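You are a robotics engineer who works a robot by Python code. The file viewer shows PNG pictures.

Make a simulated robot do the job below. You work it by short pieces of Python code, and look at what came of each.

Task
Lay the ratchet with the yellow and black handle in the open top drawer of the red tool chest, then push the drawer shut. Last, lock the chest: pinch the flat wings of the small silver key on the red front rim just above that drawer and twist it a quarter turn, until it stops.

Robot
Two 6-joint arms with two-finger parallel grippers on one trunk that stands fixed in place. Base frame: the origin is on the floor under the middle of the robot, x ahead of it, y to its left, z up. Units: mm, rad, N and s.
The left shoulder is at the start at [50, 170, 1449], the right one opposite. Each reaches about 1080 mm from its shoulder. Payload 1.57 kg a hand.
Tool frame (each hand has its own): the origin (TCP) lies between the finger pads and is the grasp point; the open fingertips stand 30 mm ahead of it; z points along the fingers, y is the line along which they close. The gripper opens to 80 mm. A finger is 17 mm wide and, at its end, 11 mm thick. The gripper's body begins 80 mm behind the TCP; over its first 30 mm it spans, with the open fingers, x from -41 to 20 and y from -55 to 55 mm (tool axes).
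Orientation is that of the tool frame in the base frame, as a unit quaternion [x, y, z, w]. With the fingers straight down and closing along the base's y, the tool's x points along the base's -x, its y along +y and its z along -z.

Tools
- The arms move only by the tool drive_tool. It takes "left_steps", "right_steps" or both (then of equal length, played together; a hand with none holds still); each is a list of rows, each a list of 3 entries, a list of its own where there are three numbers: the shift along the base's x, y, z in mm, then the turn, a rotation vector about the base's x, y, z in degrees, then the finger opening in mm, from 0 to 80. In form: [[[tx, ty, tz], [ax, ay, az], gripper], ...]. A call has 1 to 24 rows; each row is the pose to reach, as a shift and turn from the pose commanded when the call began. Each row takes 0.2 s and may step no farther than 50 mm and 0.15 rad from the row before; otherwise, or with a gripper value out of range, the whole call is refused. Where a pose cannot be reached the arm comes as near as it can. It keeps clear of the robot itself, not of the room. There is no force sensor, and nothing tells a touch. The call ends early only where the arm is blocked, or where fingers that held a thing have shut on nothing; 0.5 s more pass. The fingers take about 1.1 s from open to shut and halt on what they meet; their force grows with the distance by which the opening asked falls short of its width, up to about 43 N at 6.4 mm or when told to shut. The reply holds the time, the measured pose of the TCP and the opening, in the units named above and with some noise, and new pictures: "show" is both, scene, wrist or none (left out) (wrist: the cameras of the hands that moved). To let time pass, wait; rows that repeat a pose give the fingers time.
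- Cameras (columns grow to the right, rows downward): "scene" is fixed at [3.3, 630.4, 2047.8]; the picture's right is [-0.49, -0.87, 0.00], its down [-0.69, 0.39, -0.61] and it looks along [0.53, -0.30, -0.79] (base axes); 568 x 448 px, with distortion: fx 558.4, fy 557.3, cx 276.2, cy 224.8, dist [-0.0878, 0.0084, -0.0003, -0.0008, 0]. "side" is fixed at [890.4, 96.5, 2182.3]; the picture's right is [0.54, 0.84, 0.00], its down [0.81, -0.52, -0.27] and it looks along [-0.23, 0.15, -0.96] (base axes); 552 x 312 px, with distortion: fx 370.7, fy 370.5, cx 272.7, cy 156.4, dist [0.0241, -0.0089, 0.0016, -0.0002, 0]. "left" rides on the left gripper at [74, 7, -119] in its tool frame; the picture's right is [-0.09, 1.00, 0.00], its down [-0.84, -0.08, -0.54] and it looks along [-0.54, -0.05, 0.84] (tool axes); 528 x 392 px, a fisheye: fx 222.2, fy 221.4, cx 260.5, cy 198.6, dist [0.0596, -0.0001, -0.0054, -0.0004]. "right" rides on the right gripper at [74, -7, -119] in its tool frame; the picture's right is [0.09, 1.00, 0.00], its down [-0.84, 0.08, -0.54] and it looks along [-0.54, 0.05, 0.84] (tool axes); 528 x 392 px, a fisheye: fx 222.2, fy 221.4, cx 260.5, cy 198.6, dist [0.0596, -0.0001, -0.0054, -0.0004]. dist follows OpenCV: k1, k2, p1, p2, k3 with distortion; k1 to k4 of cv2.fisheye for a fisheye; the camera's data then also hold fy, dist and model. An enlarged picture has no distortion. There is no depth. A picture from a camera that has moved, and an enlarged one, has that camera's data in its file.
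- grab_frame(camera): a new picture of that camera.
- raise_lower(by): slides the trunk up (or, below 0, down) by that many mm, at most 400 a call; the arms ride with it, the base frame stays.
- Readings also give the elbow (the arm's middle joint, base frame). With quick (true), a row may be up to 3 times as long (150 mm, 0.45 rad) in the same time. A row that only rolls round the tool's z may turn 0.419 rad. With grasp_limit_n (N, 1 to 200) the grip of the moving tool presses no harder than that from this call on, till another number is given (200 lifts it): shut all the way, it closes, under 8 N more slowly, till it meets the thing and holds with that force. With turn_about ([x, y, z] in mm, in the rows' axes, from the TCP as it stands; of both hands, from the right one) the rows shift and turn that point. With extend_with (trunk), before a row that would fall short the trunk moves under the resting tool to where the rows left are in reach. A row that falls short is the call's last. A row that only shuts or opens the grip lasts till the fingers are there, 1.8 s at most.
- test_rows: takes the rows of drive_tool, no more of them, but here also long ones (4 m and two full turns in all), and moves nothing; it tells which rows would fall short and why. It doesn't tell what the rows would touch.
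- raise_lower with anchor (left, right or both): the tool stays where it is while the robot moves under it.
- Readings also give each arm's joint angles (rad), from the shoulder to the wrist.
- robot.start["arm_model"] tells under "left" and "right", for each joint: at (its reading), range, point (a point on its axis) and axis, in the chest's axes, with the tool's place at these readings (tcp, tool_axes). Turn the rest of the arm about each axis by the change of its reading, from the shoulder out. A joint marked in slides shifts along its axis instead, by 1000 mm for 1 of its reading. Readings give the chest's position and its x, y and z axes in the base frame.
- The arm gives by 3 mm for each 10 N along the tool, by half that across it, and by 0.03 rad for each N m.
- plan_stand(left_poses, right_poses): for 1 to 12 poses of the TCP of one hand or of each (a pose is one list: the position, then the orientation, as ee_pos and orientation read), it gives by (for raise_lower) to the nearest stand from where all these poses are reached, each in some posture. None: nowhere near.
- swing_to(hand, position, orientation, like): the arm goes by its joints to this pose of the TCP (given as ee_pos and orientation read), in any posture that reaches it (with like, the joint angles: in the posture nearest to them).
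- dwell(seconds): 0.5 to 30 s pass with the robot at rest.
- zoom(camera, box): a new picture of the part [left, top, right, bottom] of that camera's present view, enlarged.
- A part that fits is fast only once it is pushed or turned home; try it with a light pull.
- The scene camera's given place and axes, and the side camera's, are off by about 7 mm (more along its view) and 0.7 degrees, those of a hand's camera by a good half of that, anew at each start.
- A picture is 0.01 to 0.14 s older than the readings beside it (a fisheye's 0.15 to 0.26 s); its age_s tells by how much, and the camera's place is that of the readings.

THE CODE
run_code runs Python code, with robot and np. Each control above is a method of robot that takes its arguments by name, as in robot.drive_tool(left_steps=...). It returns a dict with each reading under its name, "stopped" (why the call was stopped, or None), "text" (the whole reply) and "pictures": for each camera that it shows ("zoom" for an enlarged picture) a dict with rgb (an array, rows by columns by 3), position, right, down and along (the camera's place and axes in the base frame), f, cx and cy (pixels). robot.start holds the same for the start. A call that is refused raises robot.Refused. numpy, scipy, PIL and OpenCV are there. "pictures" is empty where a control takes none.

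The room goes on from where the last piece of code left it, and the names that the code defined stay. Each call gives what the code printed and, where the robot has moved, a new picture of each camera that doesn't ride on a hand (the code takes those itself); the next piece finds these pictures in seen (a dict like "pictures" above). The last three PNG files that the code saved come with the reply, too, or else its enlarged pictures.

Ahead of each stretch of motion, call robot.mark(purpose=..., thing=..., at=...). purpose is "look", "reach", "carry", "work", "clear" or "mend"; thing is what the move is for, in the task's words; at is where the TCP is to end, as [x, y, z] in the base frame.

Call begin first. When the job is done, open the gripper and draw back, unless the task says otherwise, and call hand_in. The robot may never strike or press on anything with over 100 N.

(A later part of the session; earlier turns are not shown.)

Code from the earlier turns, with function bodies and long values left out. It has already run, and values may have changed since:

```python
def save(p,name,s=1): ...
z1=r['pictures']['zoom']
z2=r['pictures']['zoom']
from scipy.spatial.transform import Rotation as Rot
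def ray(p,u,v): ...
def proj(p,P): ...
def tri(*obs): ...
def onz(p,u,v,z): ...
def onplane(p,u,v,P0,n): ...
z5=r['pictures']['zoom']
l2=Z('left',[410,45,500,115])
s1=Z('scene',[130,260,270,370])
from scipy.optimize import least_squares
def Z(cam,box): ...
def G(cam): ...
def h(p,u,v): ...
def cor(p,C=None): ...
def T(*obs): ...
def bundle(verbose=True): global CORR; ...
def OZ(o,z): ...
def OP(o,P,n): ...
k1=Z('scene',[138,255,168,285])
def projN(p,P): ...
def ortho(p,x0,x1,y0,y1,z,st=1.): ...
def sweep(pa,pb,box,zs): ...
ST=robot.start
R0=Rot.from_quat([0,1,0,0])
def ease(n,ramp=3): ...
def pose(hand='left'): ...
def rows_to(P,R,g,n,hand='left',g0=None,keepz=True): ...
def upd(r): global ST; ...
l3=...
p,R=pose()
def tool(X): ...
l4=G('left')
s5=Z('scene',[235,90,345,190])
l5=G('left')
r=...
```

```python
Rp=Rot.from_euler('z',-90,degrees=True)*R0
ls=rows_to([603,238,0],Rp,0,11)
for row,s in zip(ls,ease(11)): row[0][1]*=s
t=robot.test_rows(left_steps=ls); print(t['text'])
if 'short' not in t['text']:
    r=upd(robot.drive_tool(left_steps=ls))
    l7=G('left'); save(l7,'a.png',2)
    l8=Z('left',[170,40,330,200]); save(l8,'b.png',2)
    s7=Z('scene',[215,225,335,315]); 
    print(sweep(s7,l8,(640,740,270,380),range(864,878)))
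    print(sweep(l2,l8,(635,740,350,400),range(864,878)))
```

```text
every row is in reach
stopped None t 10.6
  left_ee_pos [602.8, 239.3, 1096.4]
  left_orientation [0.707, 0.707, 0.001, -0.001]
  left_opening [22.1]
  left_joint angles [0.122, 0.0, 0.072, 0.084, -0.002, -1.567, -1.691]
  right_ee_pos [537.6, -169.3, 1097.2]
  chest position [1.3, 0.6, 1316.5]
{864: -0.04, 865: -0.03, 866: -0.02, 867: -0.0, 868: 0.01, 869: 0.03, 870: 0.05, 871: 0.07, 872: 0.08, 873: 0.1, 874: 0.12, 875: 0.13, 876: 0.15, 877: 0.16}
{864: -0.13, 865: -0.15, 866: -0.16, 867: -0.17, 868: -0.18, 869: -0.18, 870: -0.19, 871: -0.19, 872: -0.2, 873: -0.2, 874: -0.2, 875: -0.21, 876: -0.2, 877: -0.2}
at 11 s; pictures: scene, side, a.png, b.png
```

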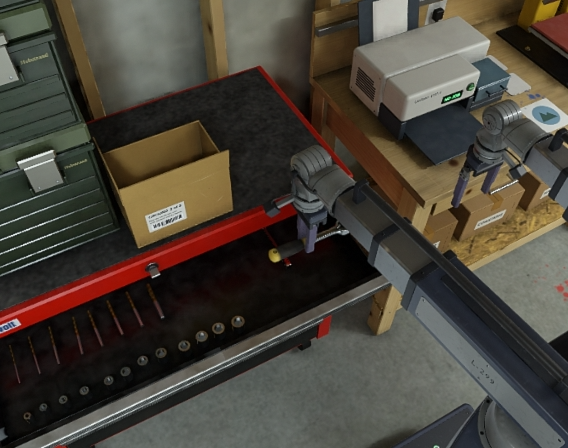

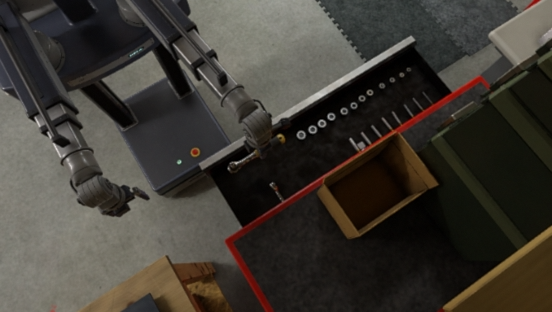

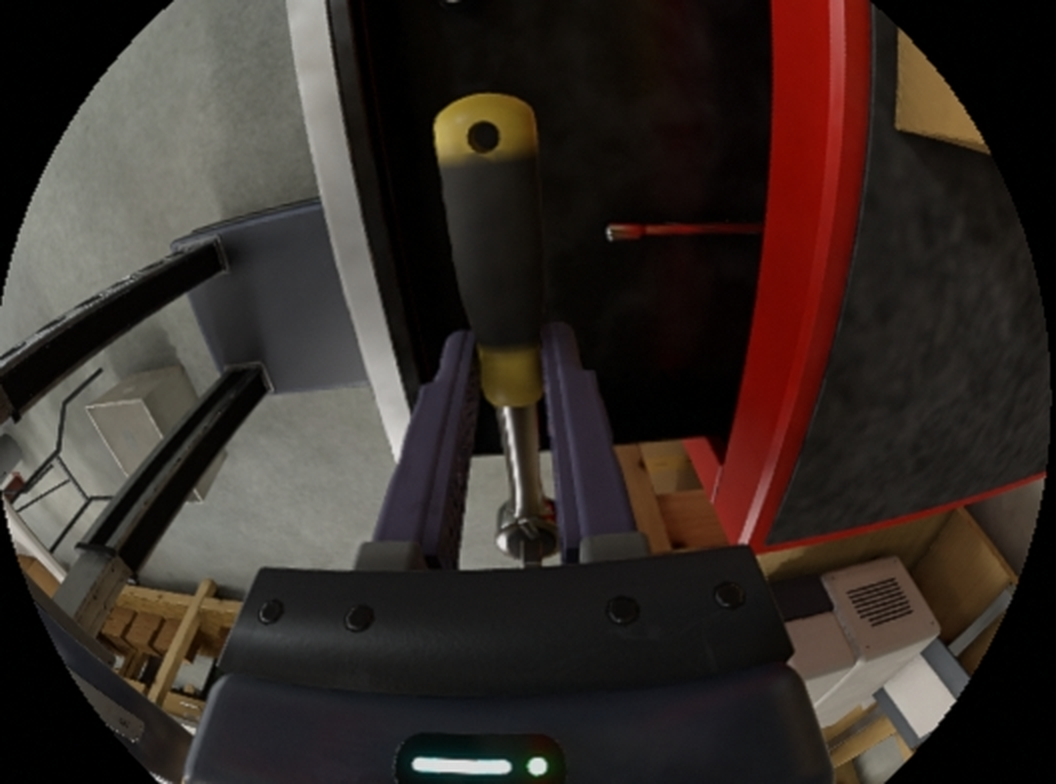

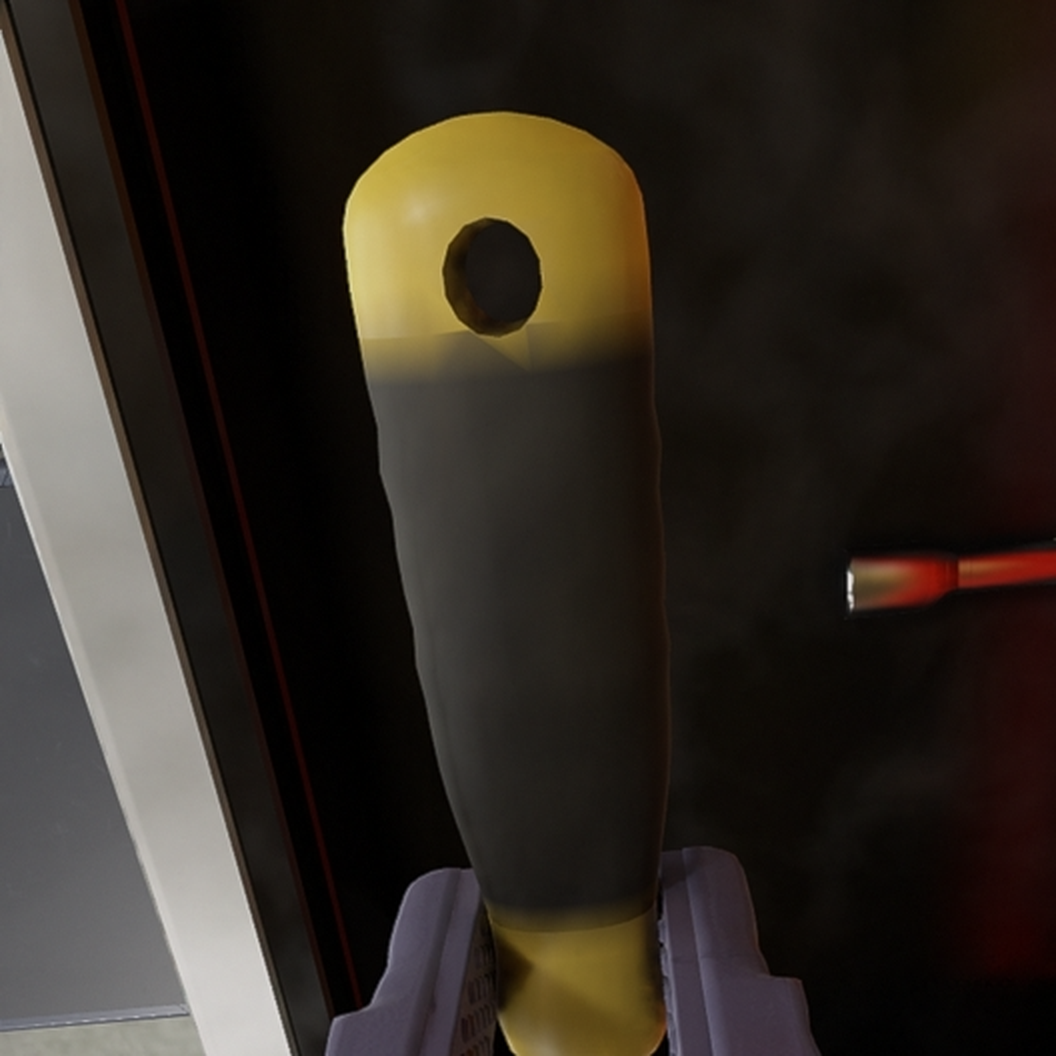

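```python
l9=Z('left',[280,0,390,110]); d2=Z('side',[265,140,335,195])
print(sweep(d2,l9,(690,735,290,400),range(862,880)))
print(sweep(s1,l9,(665,750,365,415),range(862,880)))
print(sweep(s7,l9,(665,780,310,400),range(862,880)))
print(T(h(z5,83,608),h(l8,850,587)))
l10=Z('left',[350,0,430,30]); save(l10,'a.png',2)
```

```text
{862: 0.3, 863: 0.29, 864: 0.28, 865: 0.27, 866: 0.25, 867: 0.24, 868: 0.22, 869: 0.2, 870: 0.17, 871: 0.16, 872: 0.13, 873: 0.11, 874: 0.08, 875: 0.07, 876: 0.03, 877: 0.01, 878: -0.01, 879: -0.03}
{862: 0.15, 863: 0.18, 864: 0.2, 865: 0.22, 866: 0.24, 867: 0.26, 868: 0.3, 869: 0.33, 870: 0.36, 871: 0.4, 872: 0.43, 873: 0.46, 874: 0.51, 875: 0.55, 876: 0.59, 877: 0.63, 878: 0.67, 879: 0.71}
{862: 0.25, 863: 0.27, 864: 0.28, 865: 0.31, 866: 0.32, 867: 0.34, 868: 0.37, 869: 0.4, 870: 0.43, 871: 0.46, 872: 0.49, 873: 0.52, 874: 0.56, 875: 0.59, 876: 0.62, 877: 0.66, 878: 0.69, 879: 0.72}
(array([669.2 , 240.58, 893.07]), [2.6, 2.6])
at 11 s; pictures: a.png
```

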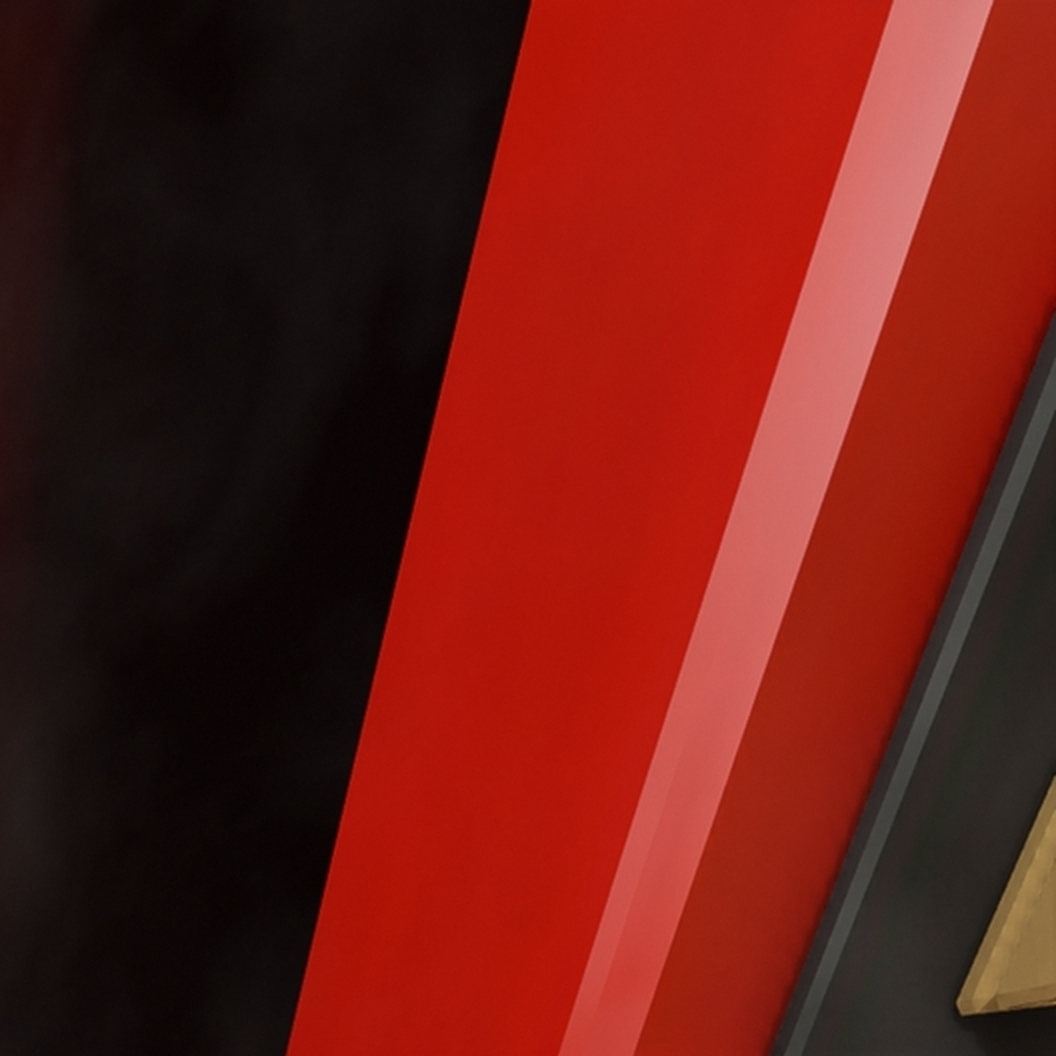

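```python
np.set_printoptions(precision=4,suppress=True)
for q in (l7,l8,l9,l10): print(q['position'],q['right'],q['along'],q['f'],q['cx'],q['cy'])
np.set_printoptions(precision=2,suppress=True)
print('ext',OZ(h(l8,850,587),880),OZ(h(z5,83,608),880))
print('box corner',OZ(h(l10,960,1013),1017.5))
print('mat edge',OZ(h(l10,822,1055),1017.5),OZ(h(l10,1055,400),1017.5))
print('rim bottom',OZ(h(l10,287,1055),954.4),OZ(h(l10,530,0),954.4))
print('handle',OZ(h(l8,0,435),942),OZ(h(l8,203,1055),942))
l11=Z('left',[200,0,250,10]); l12=Z('left',[350,225,420,290]); d3=Z('side',[255,170,300,210])
save(l11,'a.png',2);save(l12,'b.png',2);save(d3,'c.png',2)
```

```text
[ 608.7  312.9 1213.4] [ 0.9957 -0.0922  0.0021] [-0.0479 -0.5375 -0.8419] 222.2 260.5 198.6
[ 608.7  312.9 1213.4] [ 0.9957 -0.0922  0.0021] [-0.0479 -0.5375 -0.8419] 591.1 301.3 523.9
[ 608.7  312.9 1213.4] [ 0.9957 -0.0922  0.0021] [-0.0479 -0.5375 -0.8419] 569.3 -11.5 766.7
[ 608.7  312.9 1213.4] [ 0.9957 -0.0922  0.0021] [-0.0479 -0.5375 -0.8419] 668.5 -341.2 1097.2
ext [672.26 240.2  880.  ] [676.15 233.59 880.  ]
box corner [ 797.31  326.61 1017.5 ]
mat edge [ 783.77  324.25 1017.5 ] [ 781.34  371.93 1017.5 ]
rim bottom [759.5  335.12 954.4 ] [759.64 426.57 954.4 ]
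handle [487.15 299.88 942.  ] [486.85 147.93 942.  ]
at 11 s; pictures: a.png, b.png, c.png
```

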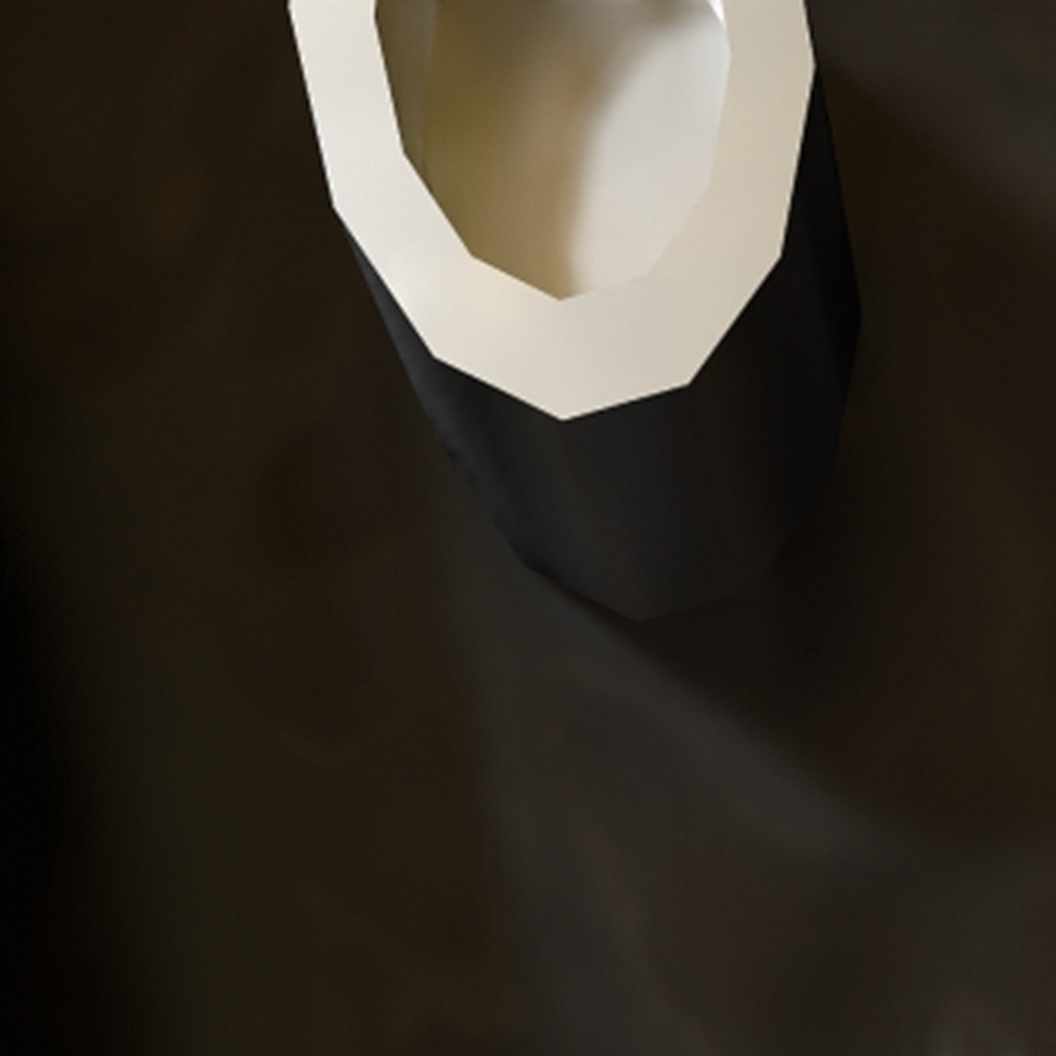

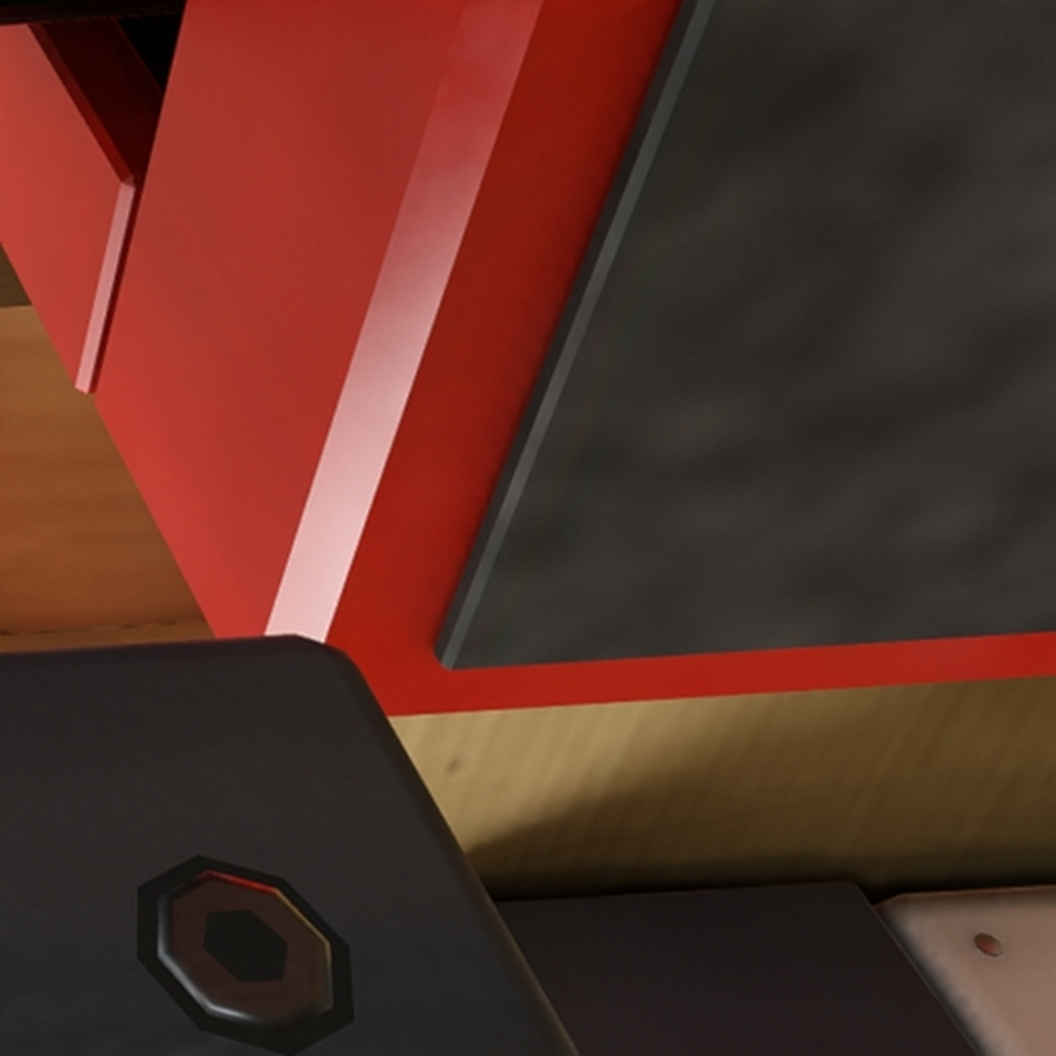

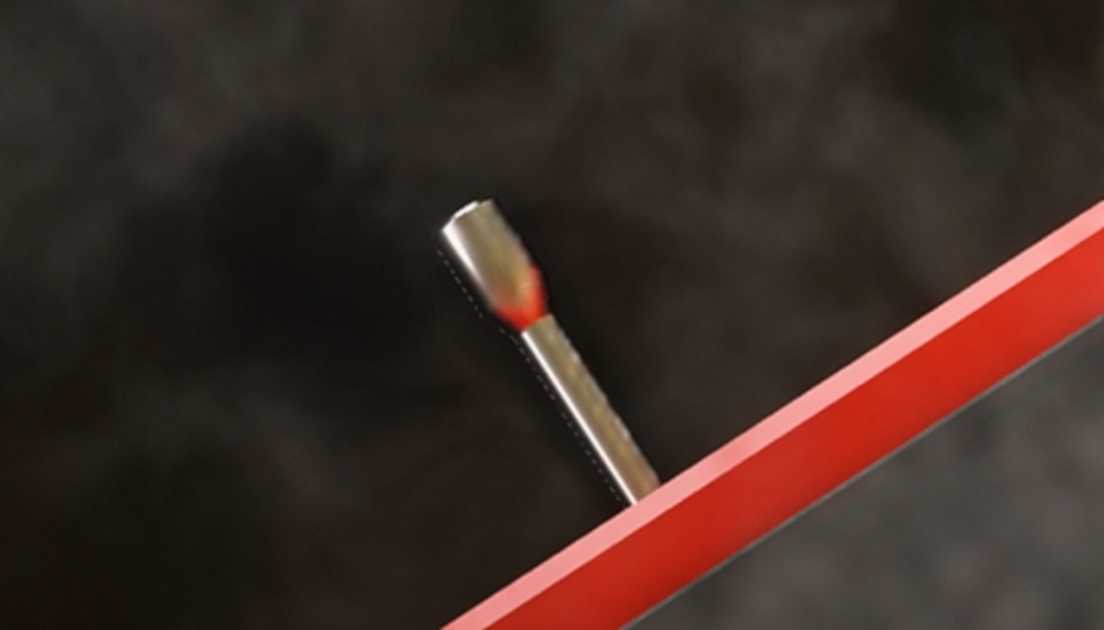

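```python
print('mat',OZ(h(l12,455,668),1016.7))
pts=np.array([OZ(h(l11,*uv),900.3) for uv in [(290,3),(333,205),(435,356),(563,419),(690,384),(781,257),(815,66)]])
A=np.c_[2*pts[:,:2],np.ones(len(pts))]; c=np.linalg.lstsq(A,(pts[:,:2]**2).sum(1),rcond=None)[0]; print('socket',c[:2],np.sqrt(c[2]+c[:2]@c[:2]))
for z in (866,868,870,872,874): print(z,OZ(h(l11,640,622),z)-pts[3],OZ(h(l11,860,315),z)-pts[6])
print('ext side',OZ(h(d3,466,213),880))
# socket heights in the scene camera
for top,bot in [((586,658),(596,706)),((446,735),(458,782)),((260,791),(276,838))]:
    X=OZ(h(s1,*top),900.2); print(OP(h(s1,*bot),X,[1,0,0])-X)
s8=Z('scene',[260,200,360,275]); save(s8,'a.png',2)
d4=Z('side',[220,125,295,185]); save(d4,'b.png',2)
```

```text
mat [ 780.54   28.77 1016.7 ]
socket [581.01 426.13] 15.37053789823777
866 [ -0.2    0.74 -34.3 ] [ -0.43   0.93 -34.3 ]
868 [ -0.01   0.18 -32.3 ] [ -0.34   0.29 -32.3 ]
870 [  0.18  -0.39 -30.3 ] [ -0.25  -0.35 -30.3 ]
872 [  0.37  -0.95 -28.3 ] [ -0.16  -0.99 -28.3 ]
874 [  0.56  -1.52 -26.3 ] [ -0.07  -1.63 -26.3 ]
ext side [674.05 235.02 880.  ]
[  0.     0.25 -30.56]
[  0.     0.46 -30.3 ]
[  0.     0.43 -30.78]
at 11 s; pictures: a.png, b.png
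```

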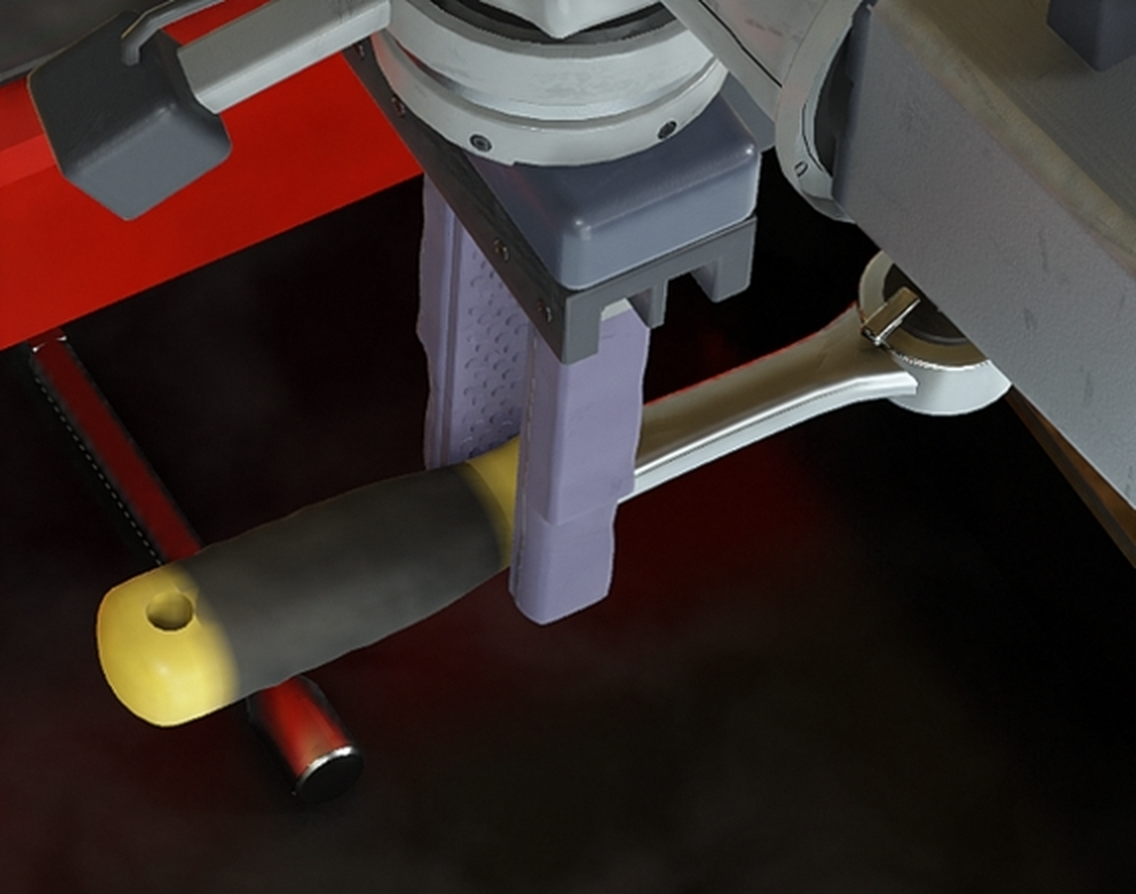

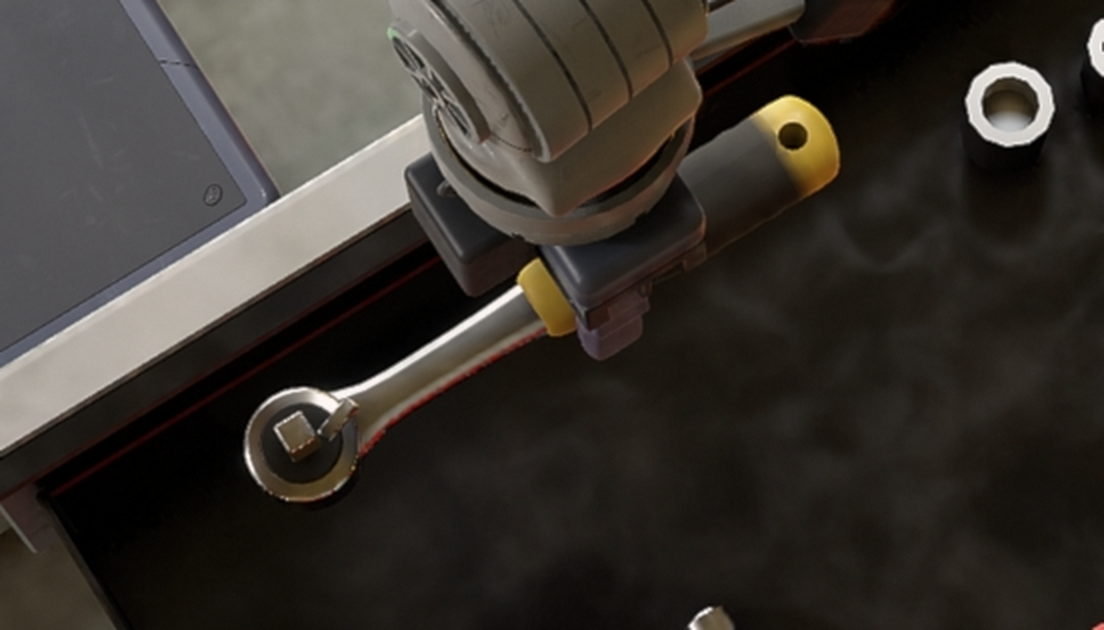

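```python
print('hole now',T(h(s8,170,610),h(d4,792,135)))
r=upd(robot.raise_lower(by=-192))
s9=Z('scene',[245,250,345,325]); save(s9,'a.png',2)
d5=Z('side',[220,125,300,190]); save(d5,'b.png',2)
l13=G('left'); save(l13,'c.png',2)
```

```text
hole now (array([ 601.85,  312.86, 1086.73]), [0.3, 0.3])
stopped None t 13.3
  left_ee_pos [601.4, 238.6, 904.9]
  left_orientation [0.707, 0.707, 0.002, -0.002]
  left_opening [22.1]
  left_joint angles [0.122, 0.0, 0.072, 0.084, -0.003, -1.567, -1.693]
  right_ee_pos [538.3, -170.0, 904.6]
  chest position [0.3, 0.2, 1124.7]
at 13 s; pictures: scene, side, a.png, b.png, c.png
```

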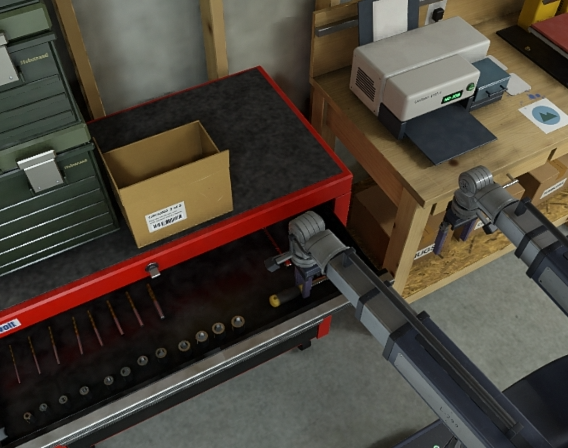

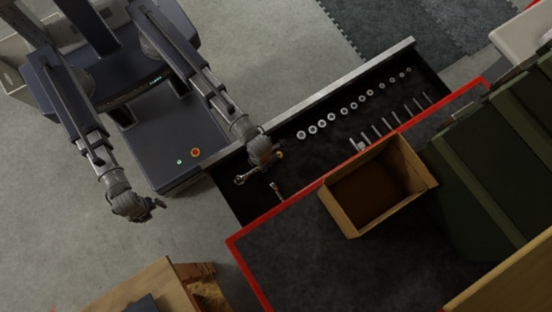

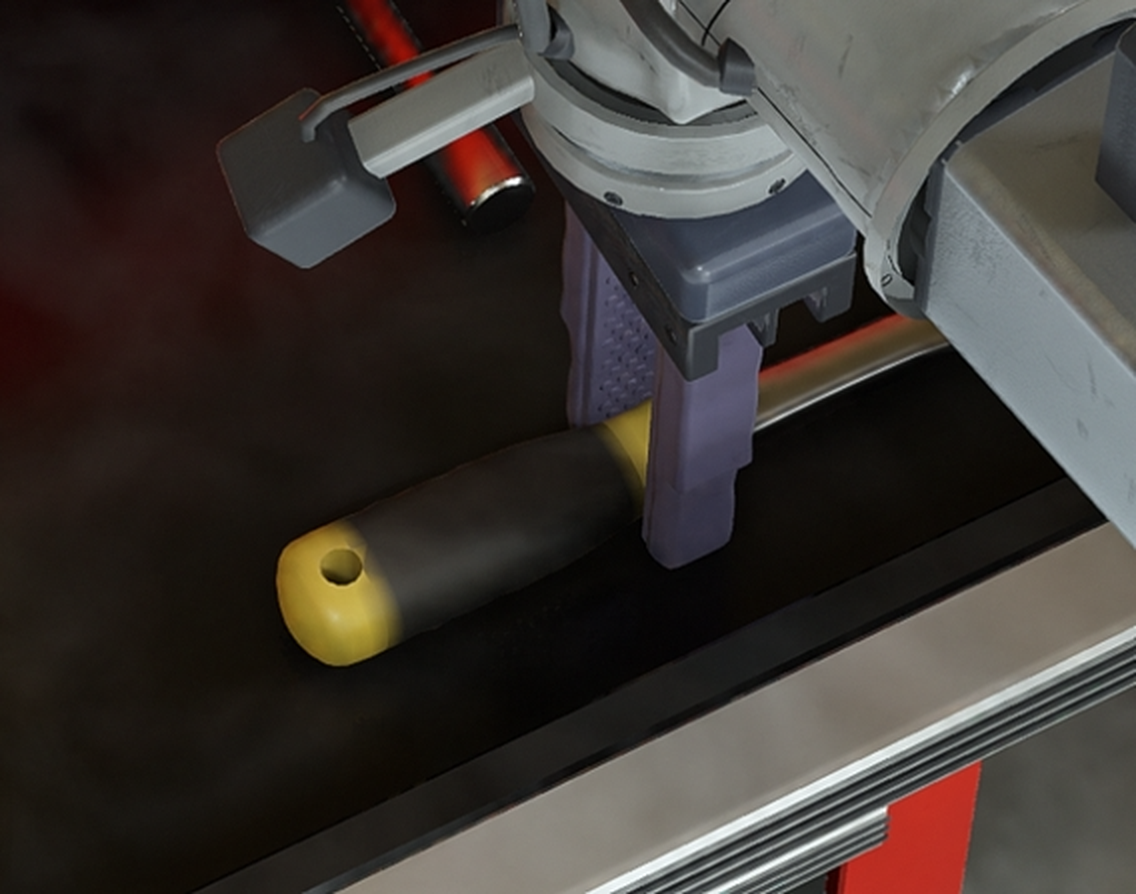

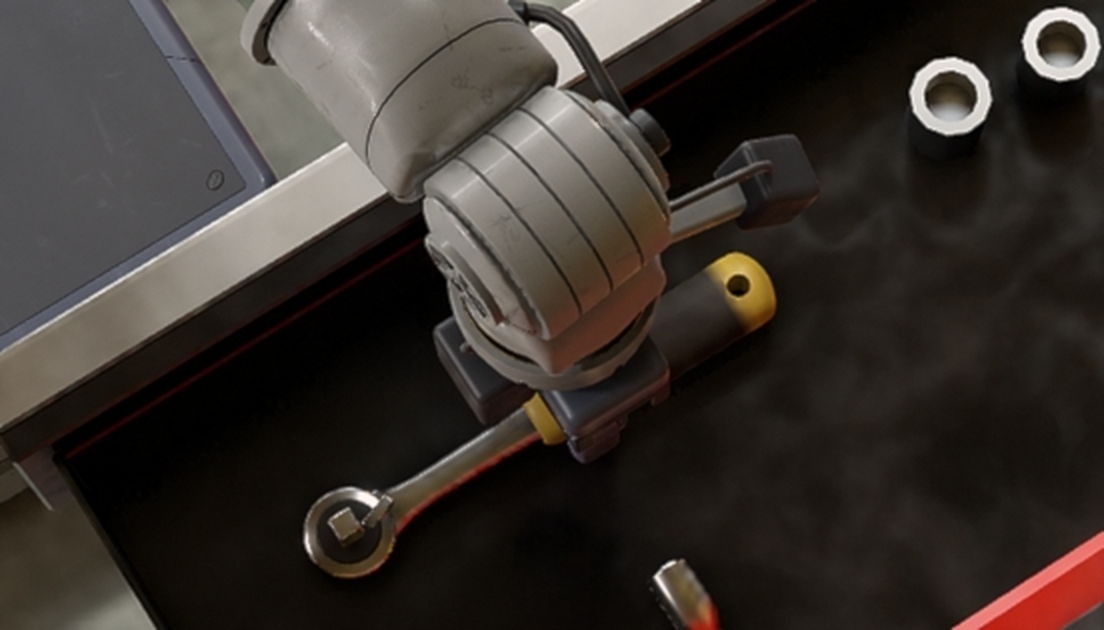

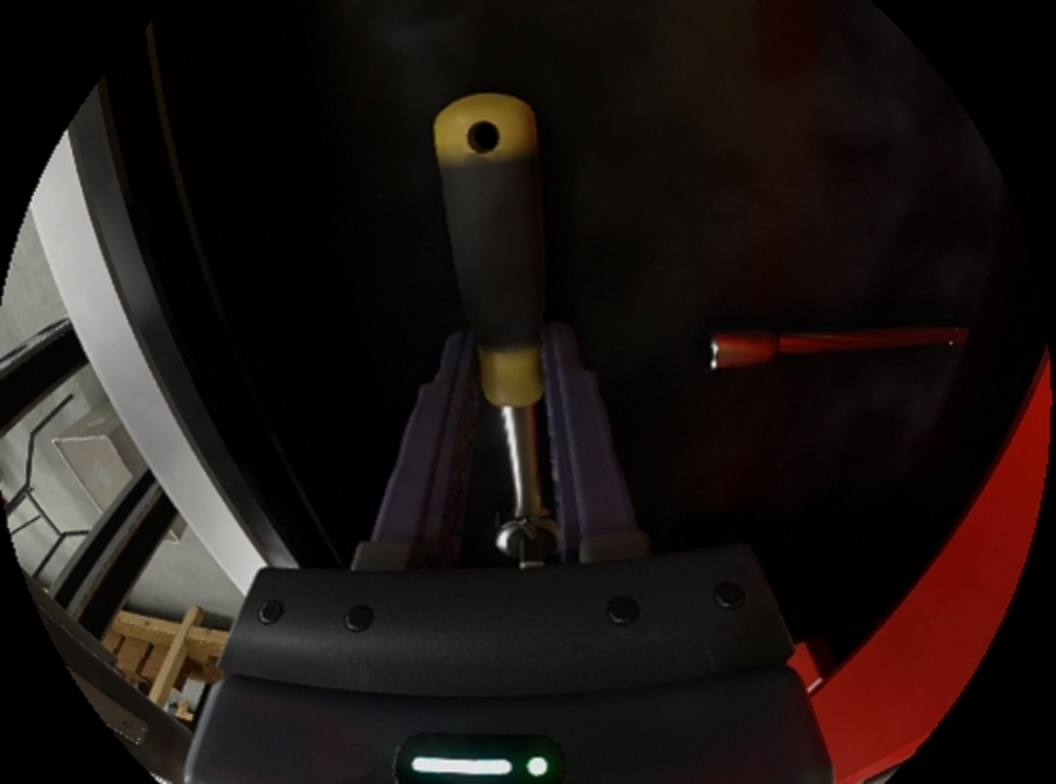

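```python
X,e=T(h(s9,341,567),h(d5,738,285)); print('hole',X,e,'gap',X[2]-893.7)
if X[2]-893.7<2.5:
    robot.mark(purpose='clear',thing='ratchet with the yellow and black handle',at=[602,239,995])
    r=upd(robot.drive_tool(left_steps=[[[0,0,0],[0,0,0],48]]))
    r=upd(robot.raise_lower(by=92))
    s10=Z('scene',[245,250,345,325]); save(s10,'a.png',2)
    l14=G('left'); save(l14,'b.png',2)
```

```text
hole [601.   312.86 895.31] [0.0, 0.0] gap 1.605499111211543
stopped None t 14.7
  left_ee_pos [601.8, 237.8, 904.7]
  left_orientation [0.707, 0.707, 0.002, -0.002]
  left_opening [48.3]
  left_joint angles [0.122, 0.0, 0.072, 0.084, -0.002, -1.569, -1.691]
  right_ee_pos [538.3, -170.0, 904.7]
  chest position [0.2, 0.1, 1124.7]
stopped None t 16.2
  left_ee_pos [602.2, 239.4, 997.4]
  left_orientation [0.707, 0.707, 0.001, -0.001]
  left_opening [48.3]
  left_joint angles [0.122, 0.0, 0.072, 0.084, -0.002, -1.569, -1.691]
  right_ee_pos [537.2, -169.2, 998.5]
  chest position [-0.0, -0.4, 1217.1]
at 16 s; pictures: scene, side, a.png, b.png
```

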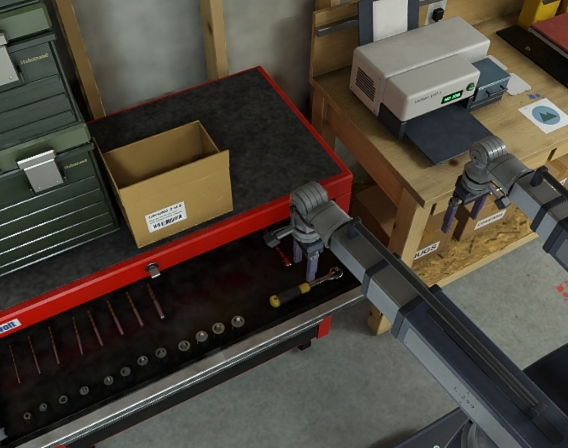

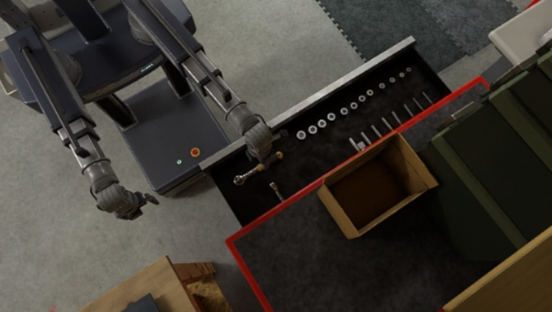

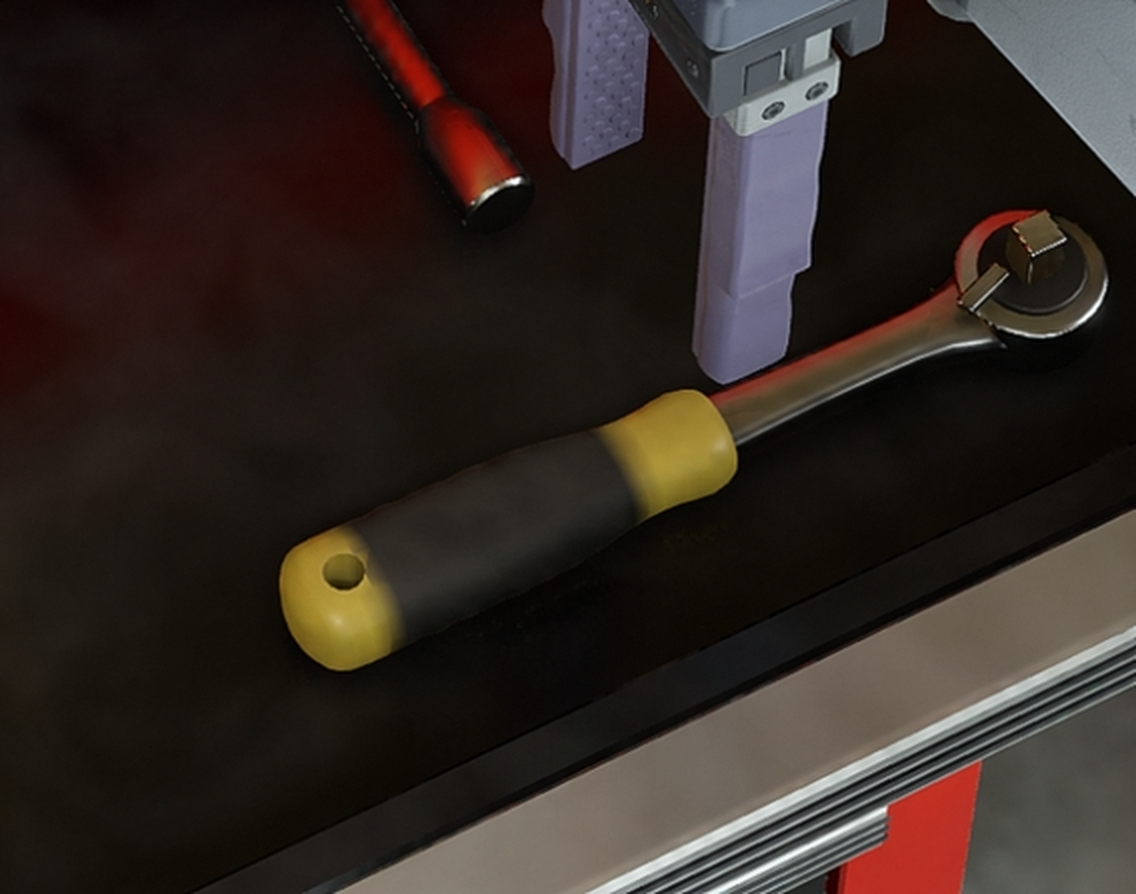

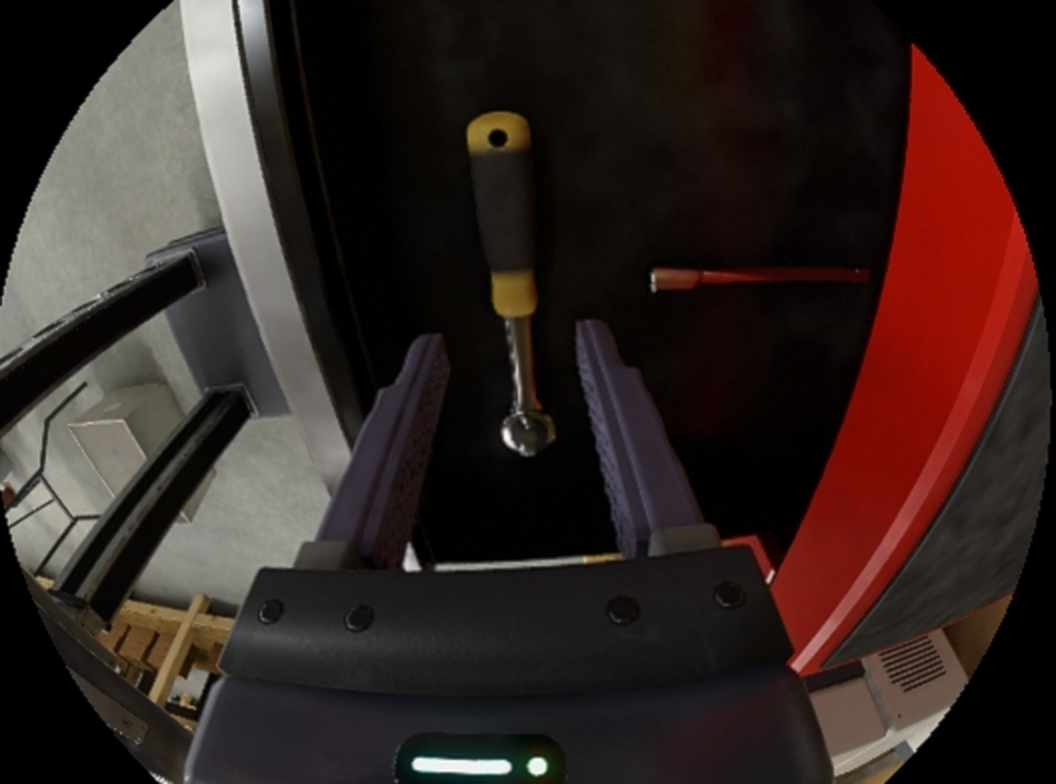

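```python
AM=robot.start['arm_model']['left']
def FK(q,chest=None):
    P=np.array(AM['tcp'],float); R=Rot.from_matrix(np.array(AM['tool_axes']).T)
    for i in reversed(range(7)):
        d=q[i]-AM['at'][i]; a=np.array(AM['axis'][i],float); c=np.array(AM['point'][i],float)
        if not a.any(): continue
        if AM['slides'][i]: P=P+a*1000*d
        else:
            Ri=Rot.from_rotvec(a/np.linalg.norm(a)*d); P=c+Ri.apply(P-c); R=Ri*R
    Rc=Rot.from_matrix(np.array(ST['chest axes']).T)
    return Rc.apply(P)+np.array(ST['chest position'] if chest is None else chest),Rc*R
q0=np.array(ST['left_joint angles']); print(FK(q0)[0],pose()[0],ST['chest axes'])
# key axis from the enlarged scene picture
for uv in [(443,467),(683,372),(537,650),(765,553),(547,691),(784,590)]:
    print(uv,OP(h(k1,*uv),[734,0,0],[1,0,0]),OP(h(k1,*uv),[756,0,0],[1,0,0]),OZ(h(k1,*uv),982.5))
pts=np.array([OP(h(k1,*uv),[764,0,0],[1,0,0]) for uv in [(322,385),(357,320),(420,262),(498,220),(578,202),(648,205),(708,235),(742,280)]])
A=np.c_[2*pts[:,1:],np.ones(len(pts))]; c=np.linalg.lstsq(A,(pts[:,1:]**2).sum(1),rcond=None)[0]; print('bezel',c[:2],np.sqrt(c[2]+c[:2]@c[:2]))
def Rtool(pitch,roll):
    # tool along +x, camera on top at roll 0; pitch>0 down; roll>0 clockwise seen from the robot
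    B=Rot.from_matrix(np.array([[0,0,1],[0,-1,0],[1,0,0]],float).T)
    return Rot.from_euler('y',pitch,degrees=True)*Rot.from_euler('x',roll,degrees=True)*B
def IK(Pxy,R,qi):
    def q(x): return np.array([x[0],0,x[1]/2,x[1]/2,x[2],x[3],x[4]])
    def f(x):
        P,Rr=FK(q(x)); return np.r_[P[:2]-Pxy,200*(Rr*R.inv()).as_rotvec()]
    s=least_squares(f,[qi[0],qi[2]+qi[3],qi[4],qi[5],qi[6]]); return q(s.x),s.cost
Rpush=Rtool(11.5,0)
q1,c=IK([435,549],Rpush,[1.1,0,.01,.01,1.3,-1.1,-1.5]); print(q1,c,FK(q1)[0])
def jrows(q0,q1,n,g):
    P0,Ra=FK(q0); out=[]
    for s in ease(n):
        P,R=FK(q0+(q1-q0)*s); out.append([(P-P0).tolist(),(R*Ra.inv()).as_rotvec(degrees=True).tolist(),g])
    return out
def stepsz(rows):
    P=np.array([[0,0,0]]+[r[0] for r in rows]); R=Rot.from_rotvec([[0,0,0]]+[r[1] for r in rows],degrees=True)
    return np.linalg.norm(np.diff(P,axis=0),axis=1).max(),(R[1:]*R[:-1].inv()).magnitude().max()
ls=jrows(q0,q1,17,24); print(stepsz(ls))
for s in ease(17)[::2]:
    P,R=FK(q0+(q1-q0)*s); print(P+R.apply([0,0,30]))
print(robot.test_rows(left_steps=ls)['text'])
```

```text
[601.18 237.8  998.25] [602.2 239.4 997.4] [[1.0, 0.0, -0.0001], [0.0, 1.0, -0.0001], [0.0001, 0.0001, 1.0]]
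(443, 467) [ 734.    560.7  1011.28] [756.   558.54 979.84] [754.14 558.72 982.5 ]
(683, 372) [ 734.    541.71 1010.77] [756.   538.98 979.32] [753.77 539.25 982.5 ]
(537, 650) [734.   558.21 983.92] [756.   555.97 951.66] [734.97 558.11 982.5 ]
(765, 553) [734.   539.69 984.16] [756.  536.9 951.9] [735.13 539.55 982.5 ]
(547, 691) [734.   558.43 978.24] [756.  556.2 945.8] [731.11 558.72 982.5 ]
(784, 590) [734.   539.11 978.48] [756.   536.3  946.05] [731.28 539.46 982.5 ]
bezel [548.83 979.  ] 16.917027181532085
[ 1.15  0.    0.01  0.01  1.35 -1.16 -4.62] 2.207223239598425e-22 [ 435.    549.   1174.09]
(np.float64(37.58710672037211), np.float64(0.1910676885112489))
[600.33 241.05 968.29]
[594.55 263.29 971.34]
[587.53 296.52 983.93]
[ 580.04  333.87 1005.58]
[ 569.02  376.91 1035.17]
[ 550.86  425.71 1071.19]
[ 522.08  478.75 1111.8 ]
[ 483.19  529.47 1152.06]
[ 464.4   549.   1168.11]
left hand would fall short: row 8, 9, 10, 11, 12, 13, 14, 15, 16, 17 (row 8: joint 6 at its end (1 is at the shoulder); short by 6.0 mm and 0.035 rad; another posture of the arm reaches the last pose; with extend_with the robot looks for a place from which the rows are in reach)
at 16 s; pictures: scene, side
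```

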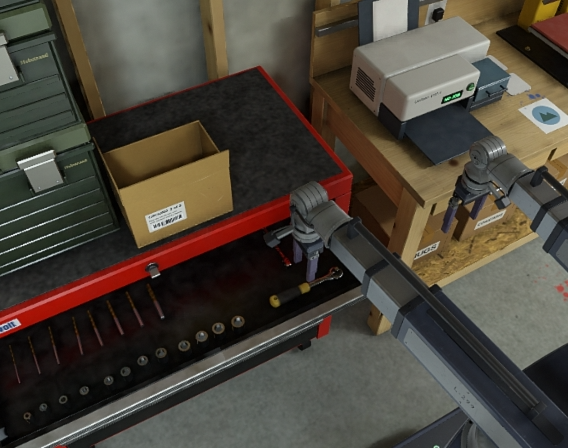

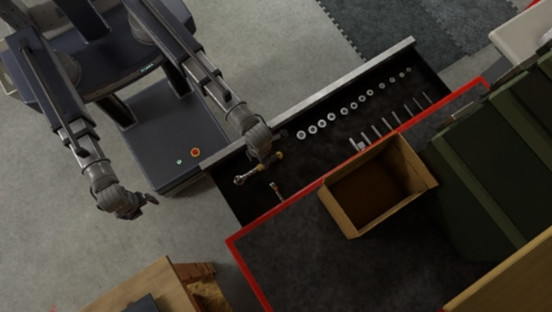

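```python
Rpush=Rtool(11.3,180)
q1,c=IK([433,549],Rpush,[1.1,0,.01,.01,1.3,-1.1,-1.5]); print(q1,q1[2]+q1[3],c,FK(q1)[0])
ls=jrows(q0,q1,17,24); print(stepsz(ls))
t=robot.test_rows(left_steps=ls); print(t['text'])
if 'short' not in t['text'] and stepsz(ls)[1]<0.149:
    robot.mark(purpose='reach',thing='open top drawer of the red tool chest',at=[433,549,936])
    r=upd(robot.drive_tool(left_steps=ls))
    l15=G('left'); save(l15,'a.png',2)
    r5=G('right'); save(r5,'b.png',2)
```

```text
[ 1.15  0.    0.01  0.01  1.35 -1.16 -1.48] 0.015070271921454744 1.2969154184653634e-26 [ 433.    549.   1174.76]
(np.float64(37.663815521758764), np.float64(0.14492359981969635))
every row is in reach
stopped None t 20.4
  left_ee_pos [433.8, 550.9, 1173.1]
  left_orientation [0.0, 0.774, 0.0, 0.634]
  left_opening [24.1]
  left_joint angles [1.154, 0.0, 0.002, 0.014, 1.354, -1.162, -1.485]
  right_ee_pos [538.8, -168.7, 997.1]
  chest position [0.6, 0.7, 1216.2]
at 20 s; pictures: scene, side, a.png, b.png
```

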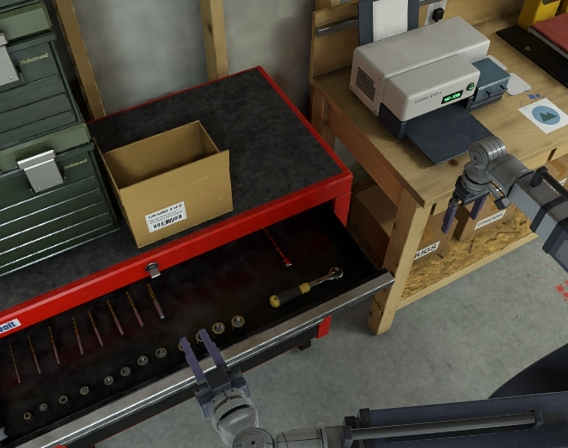

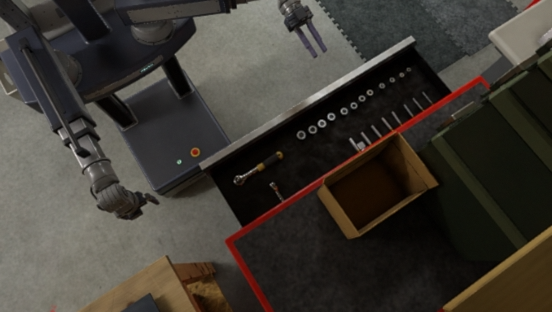

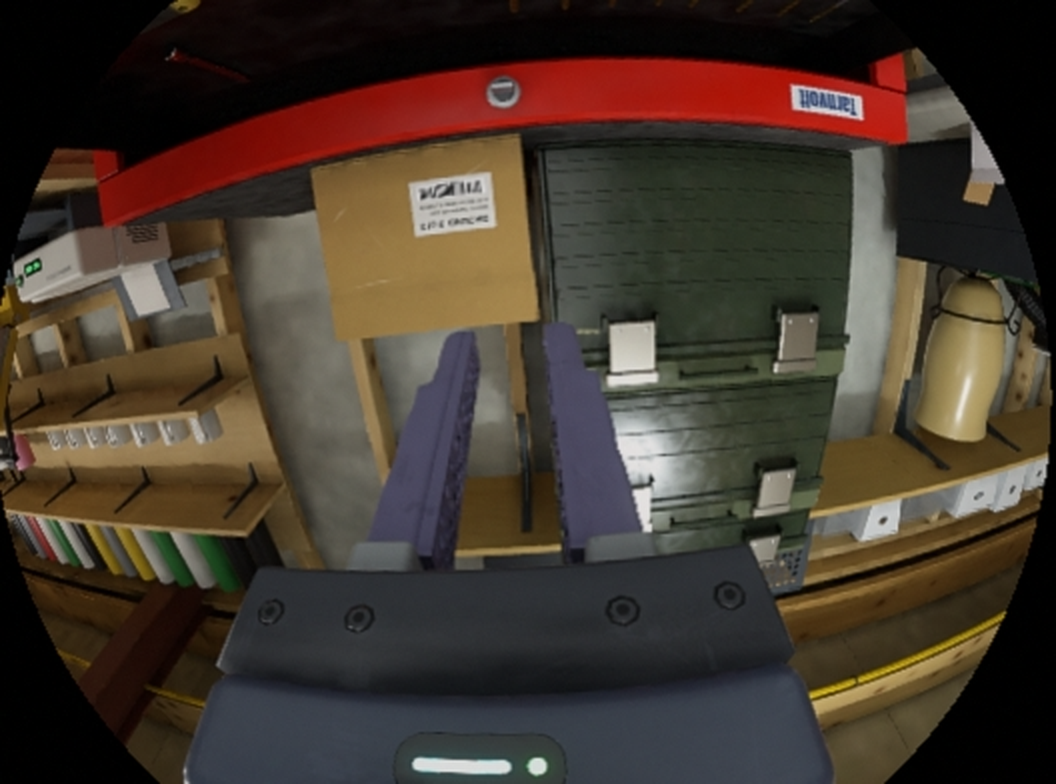

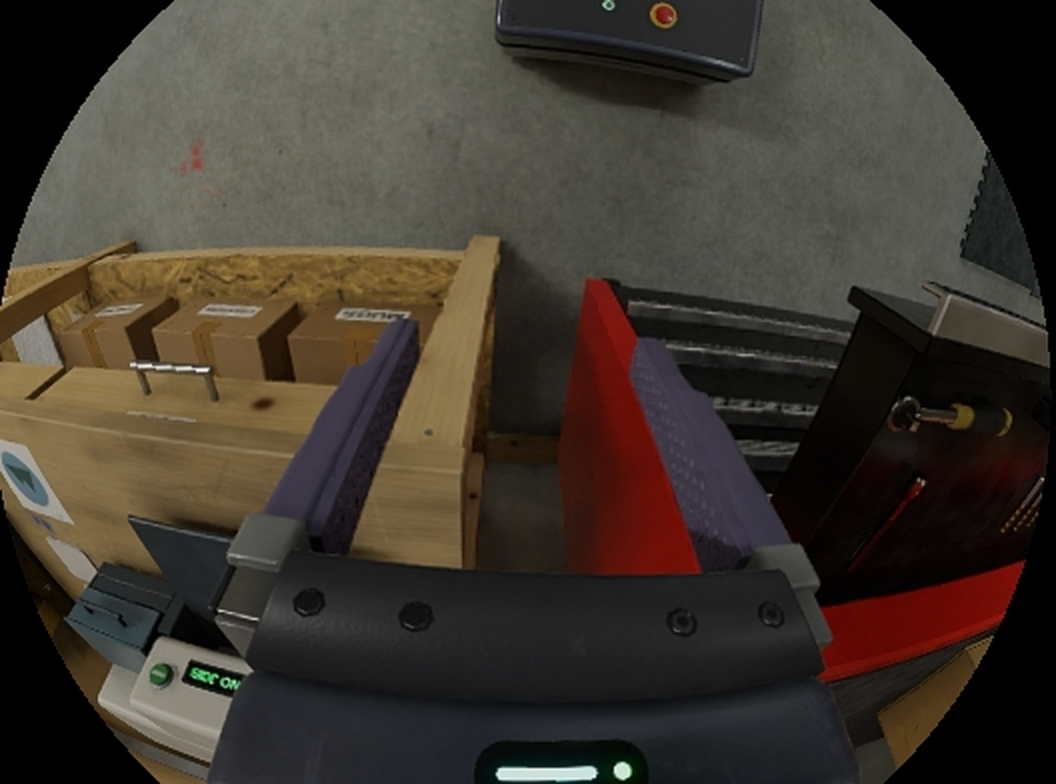

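```python
k2=Z('left',[232,26,272,66]); save(k2,'a.png',2)
r=upd(robot.raise_lower(by=-237))
l16=G('left'); save(l16,'b.png',2)
r6=G('right'); print(projN(r6,[[490,55,935],[490,549,935]])); save(r6,'c.png',2)
```

```text
stopped None t 23.7
  left_ee_pos [434.7, 550.0, 936.9]
  left_orientation [0.0, 0.774, 0.0, 0.634]
  left_opening [24.1]
  left_joint angles [1.154, 0.0, 0.002, 0.014, 1.356, -1.161, -1.485]
  right_ee_pos [538.3, -169.9, 760.1]
  chest position [-0.0, 0.3, 979.9]
[[ -73.12   97.6 ]
 [-102.01  145.39]]
at 24 s; pictures: scene, side, a.png, b.png, c.png
```

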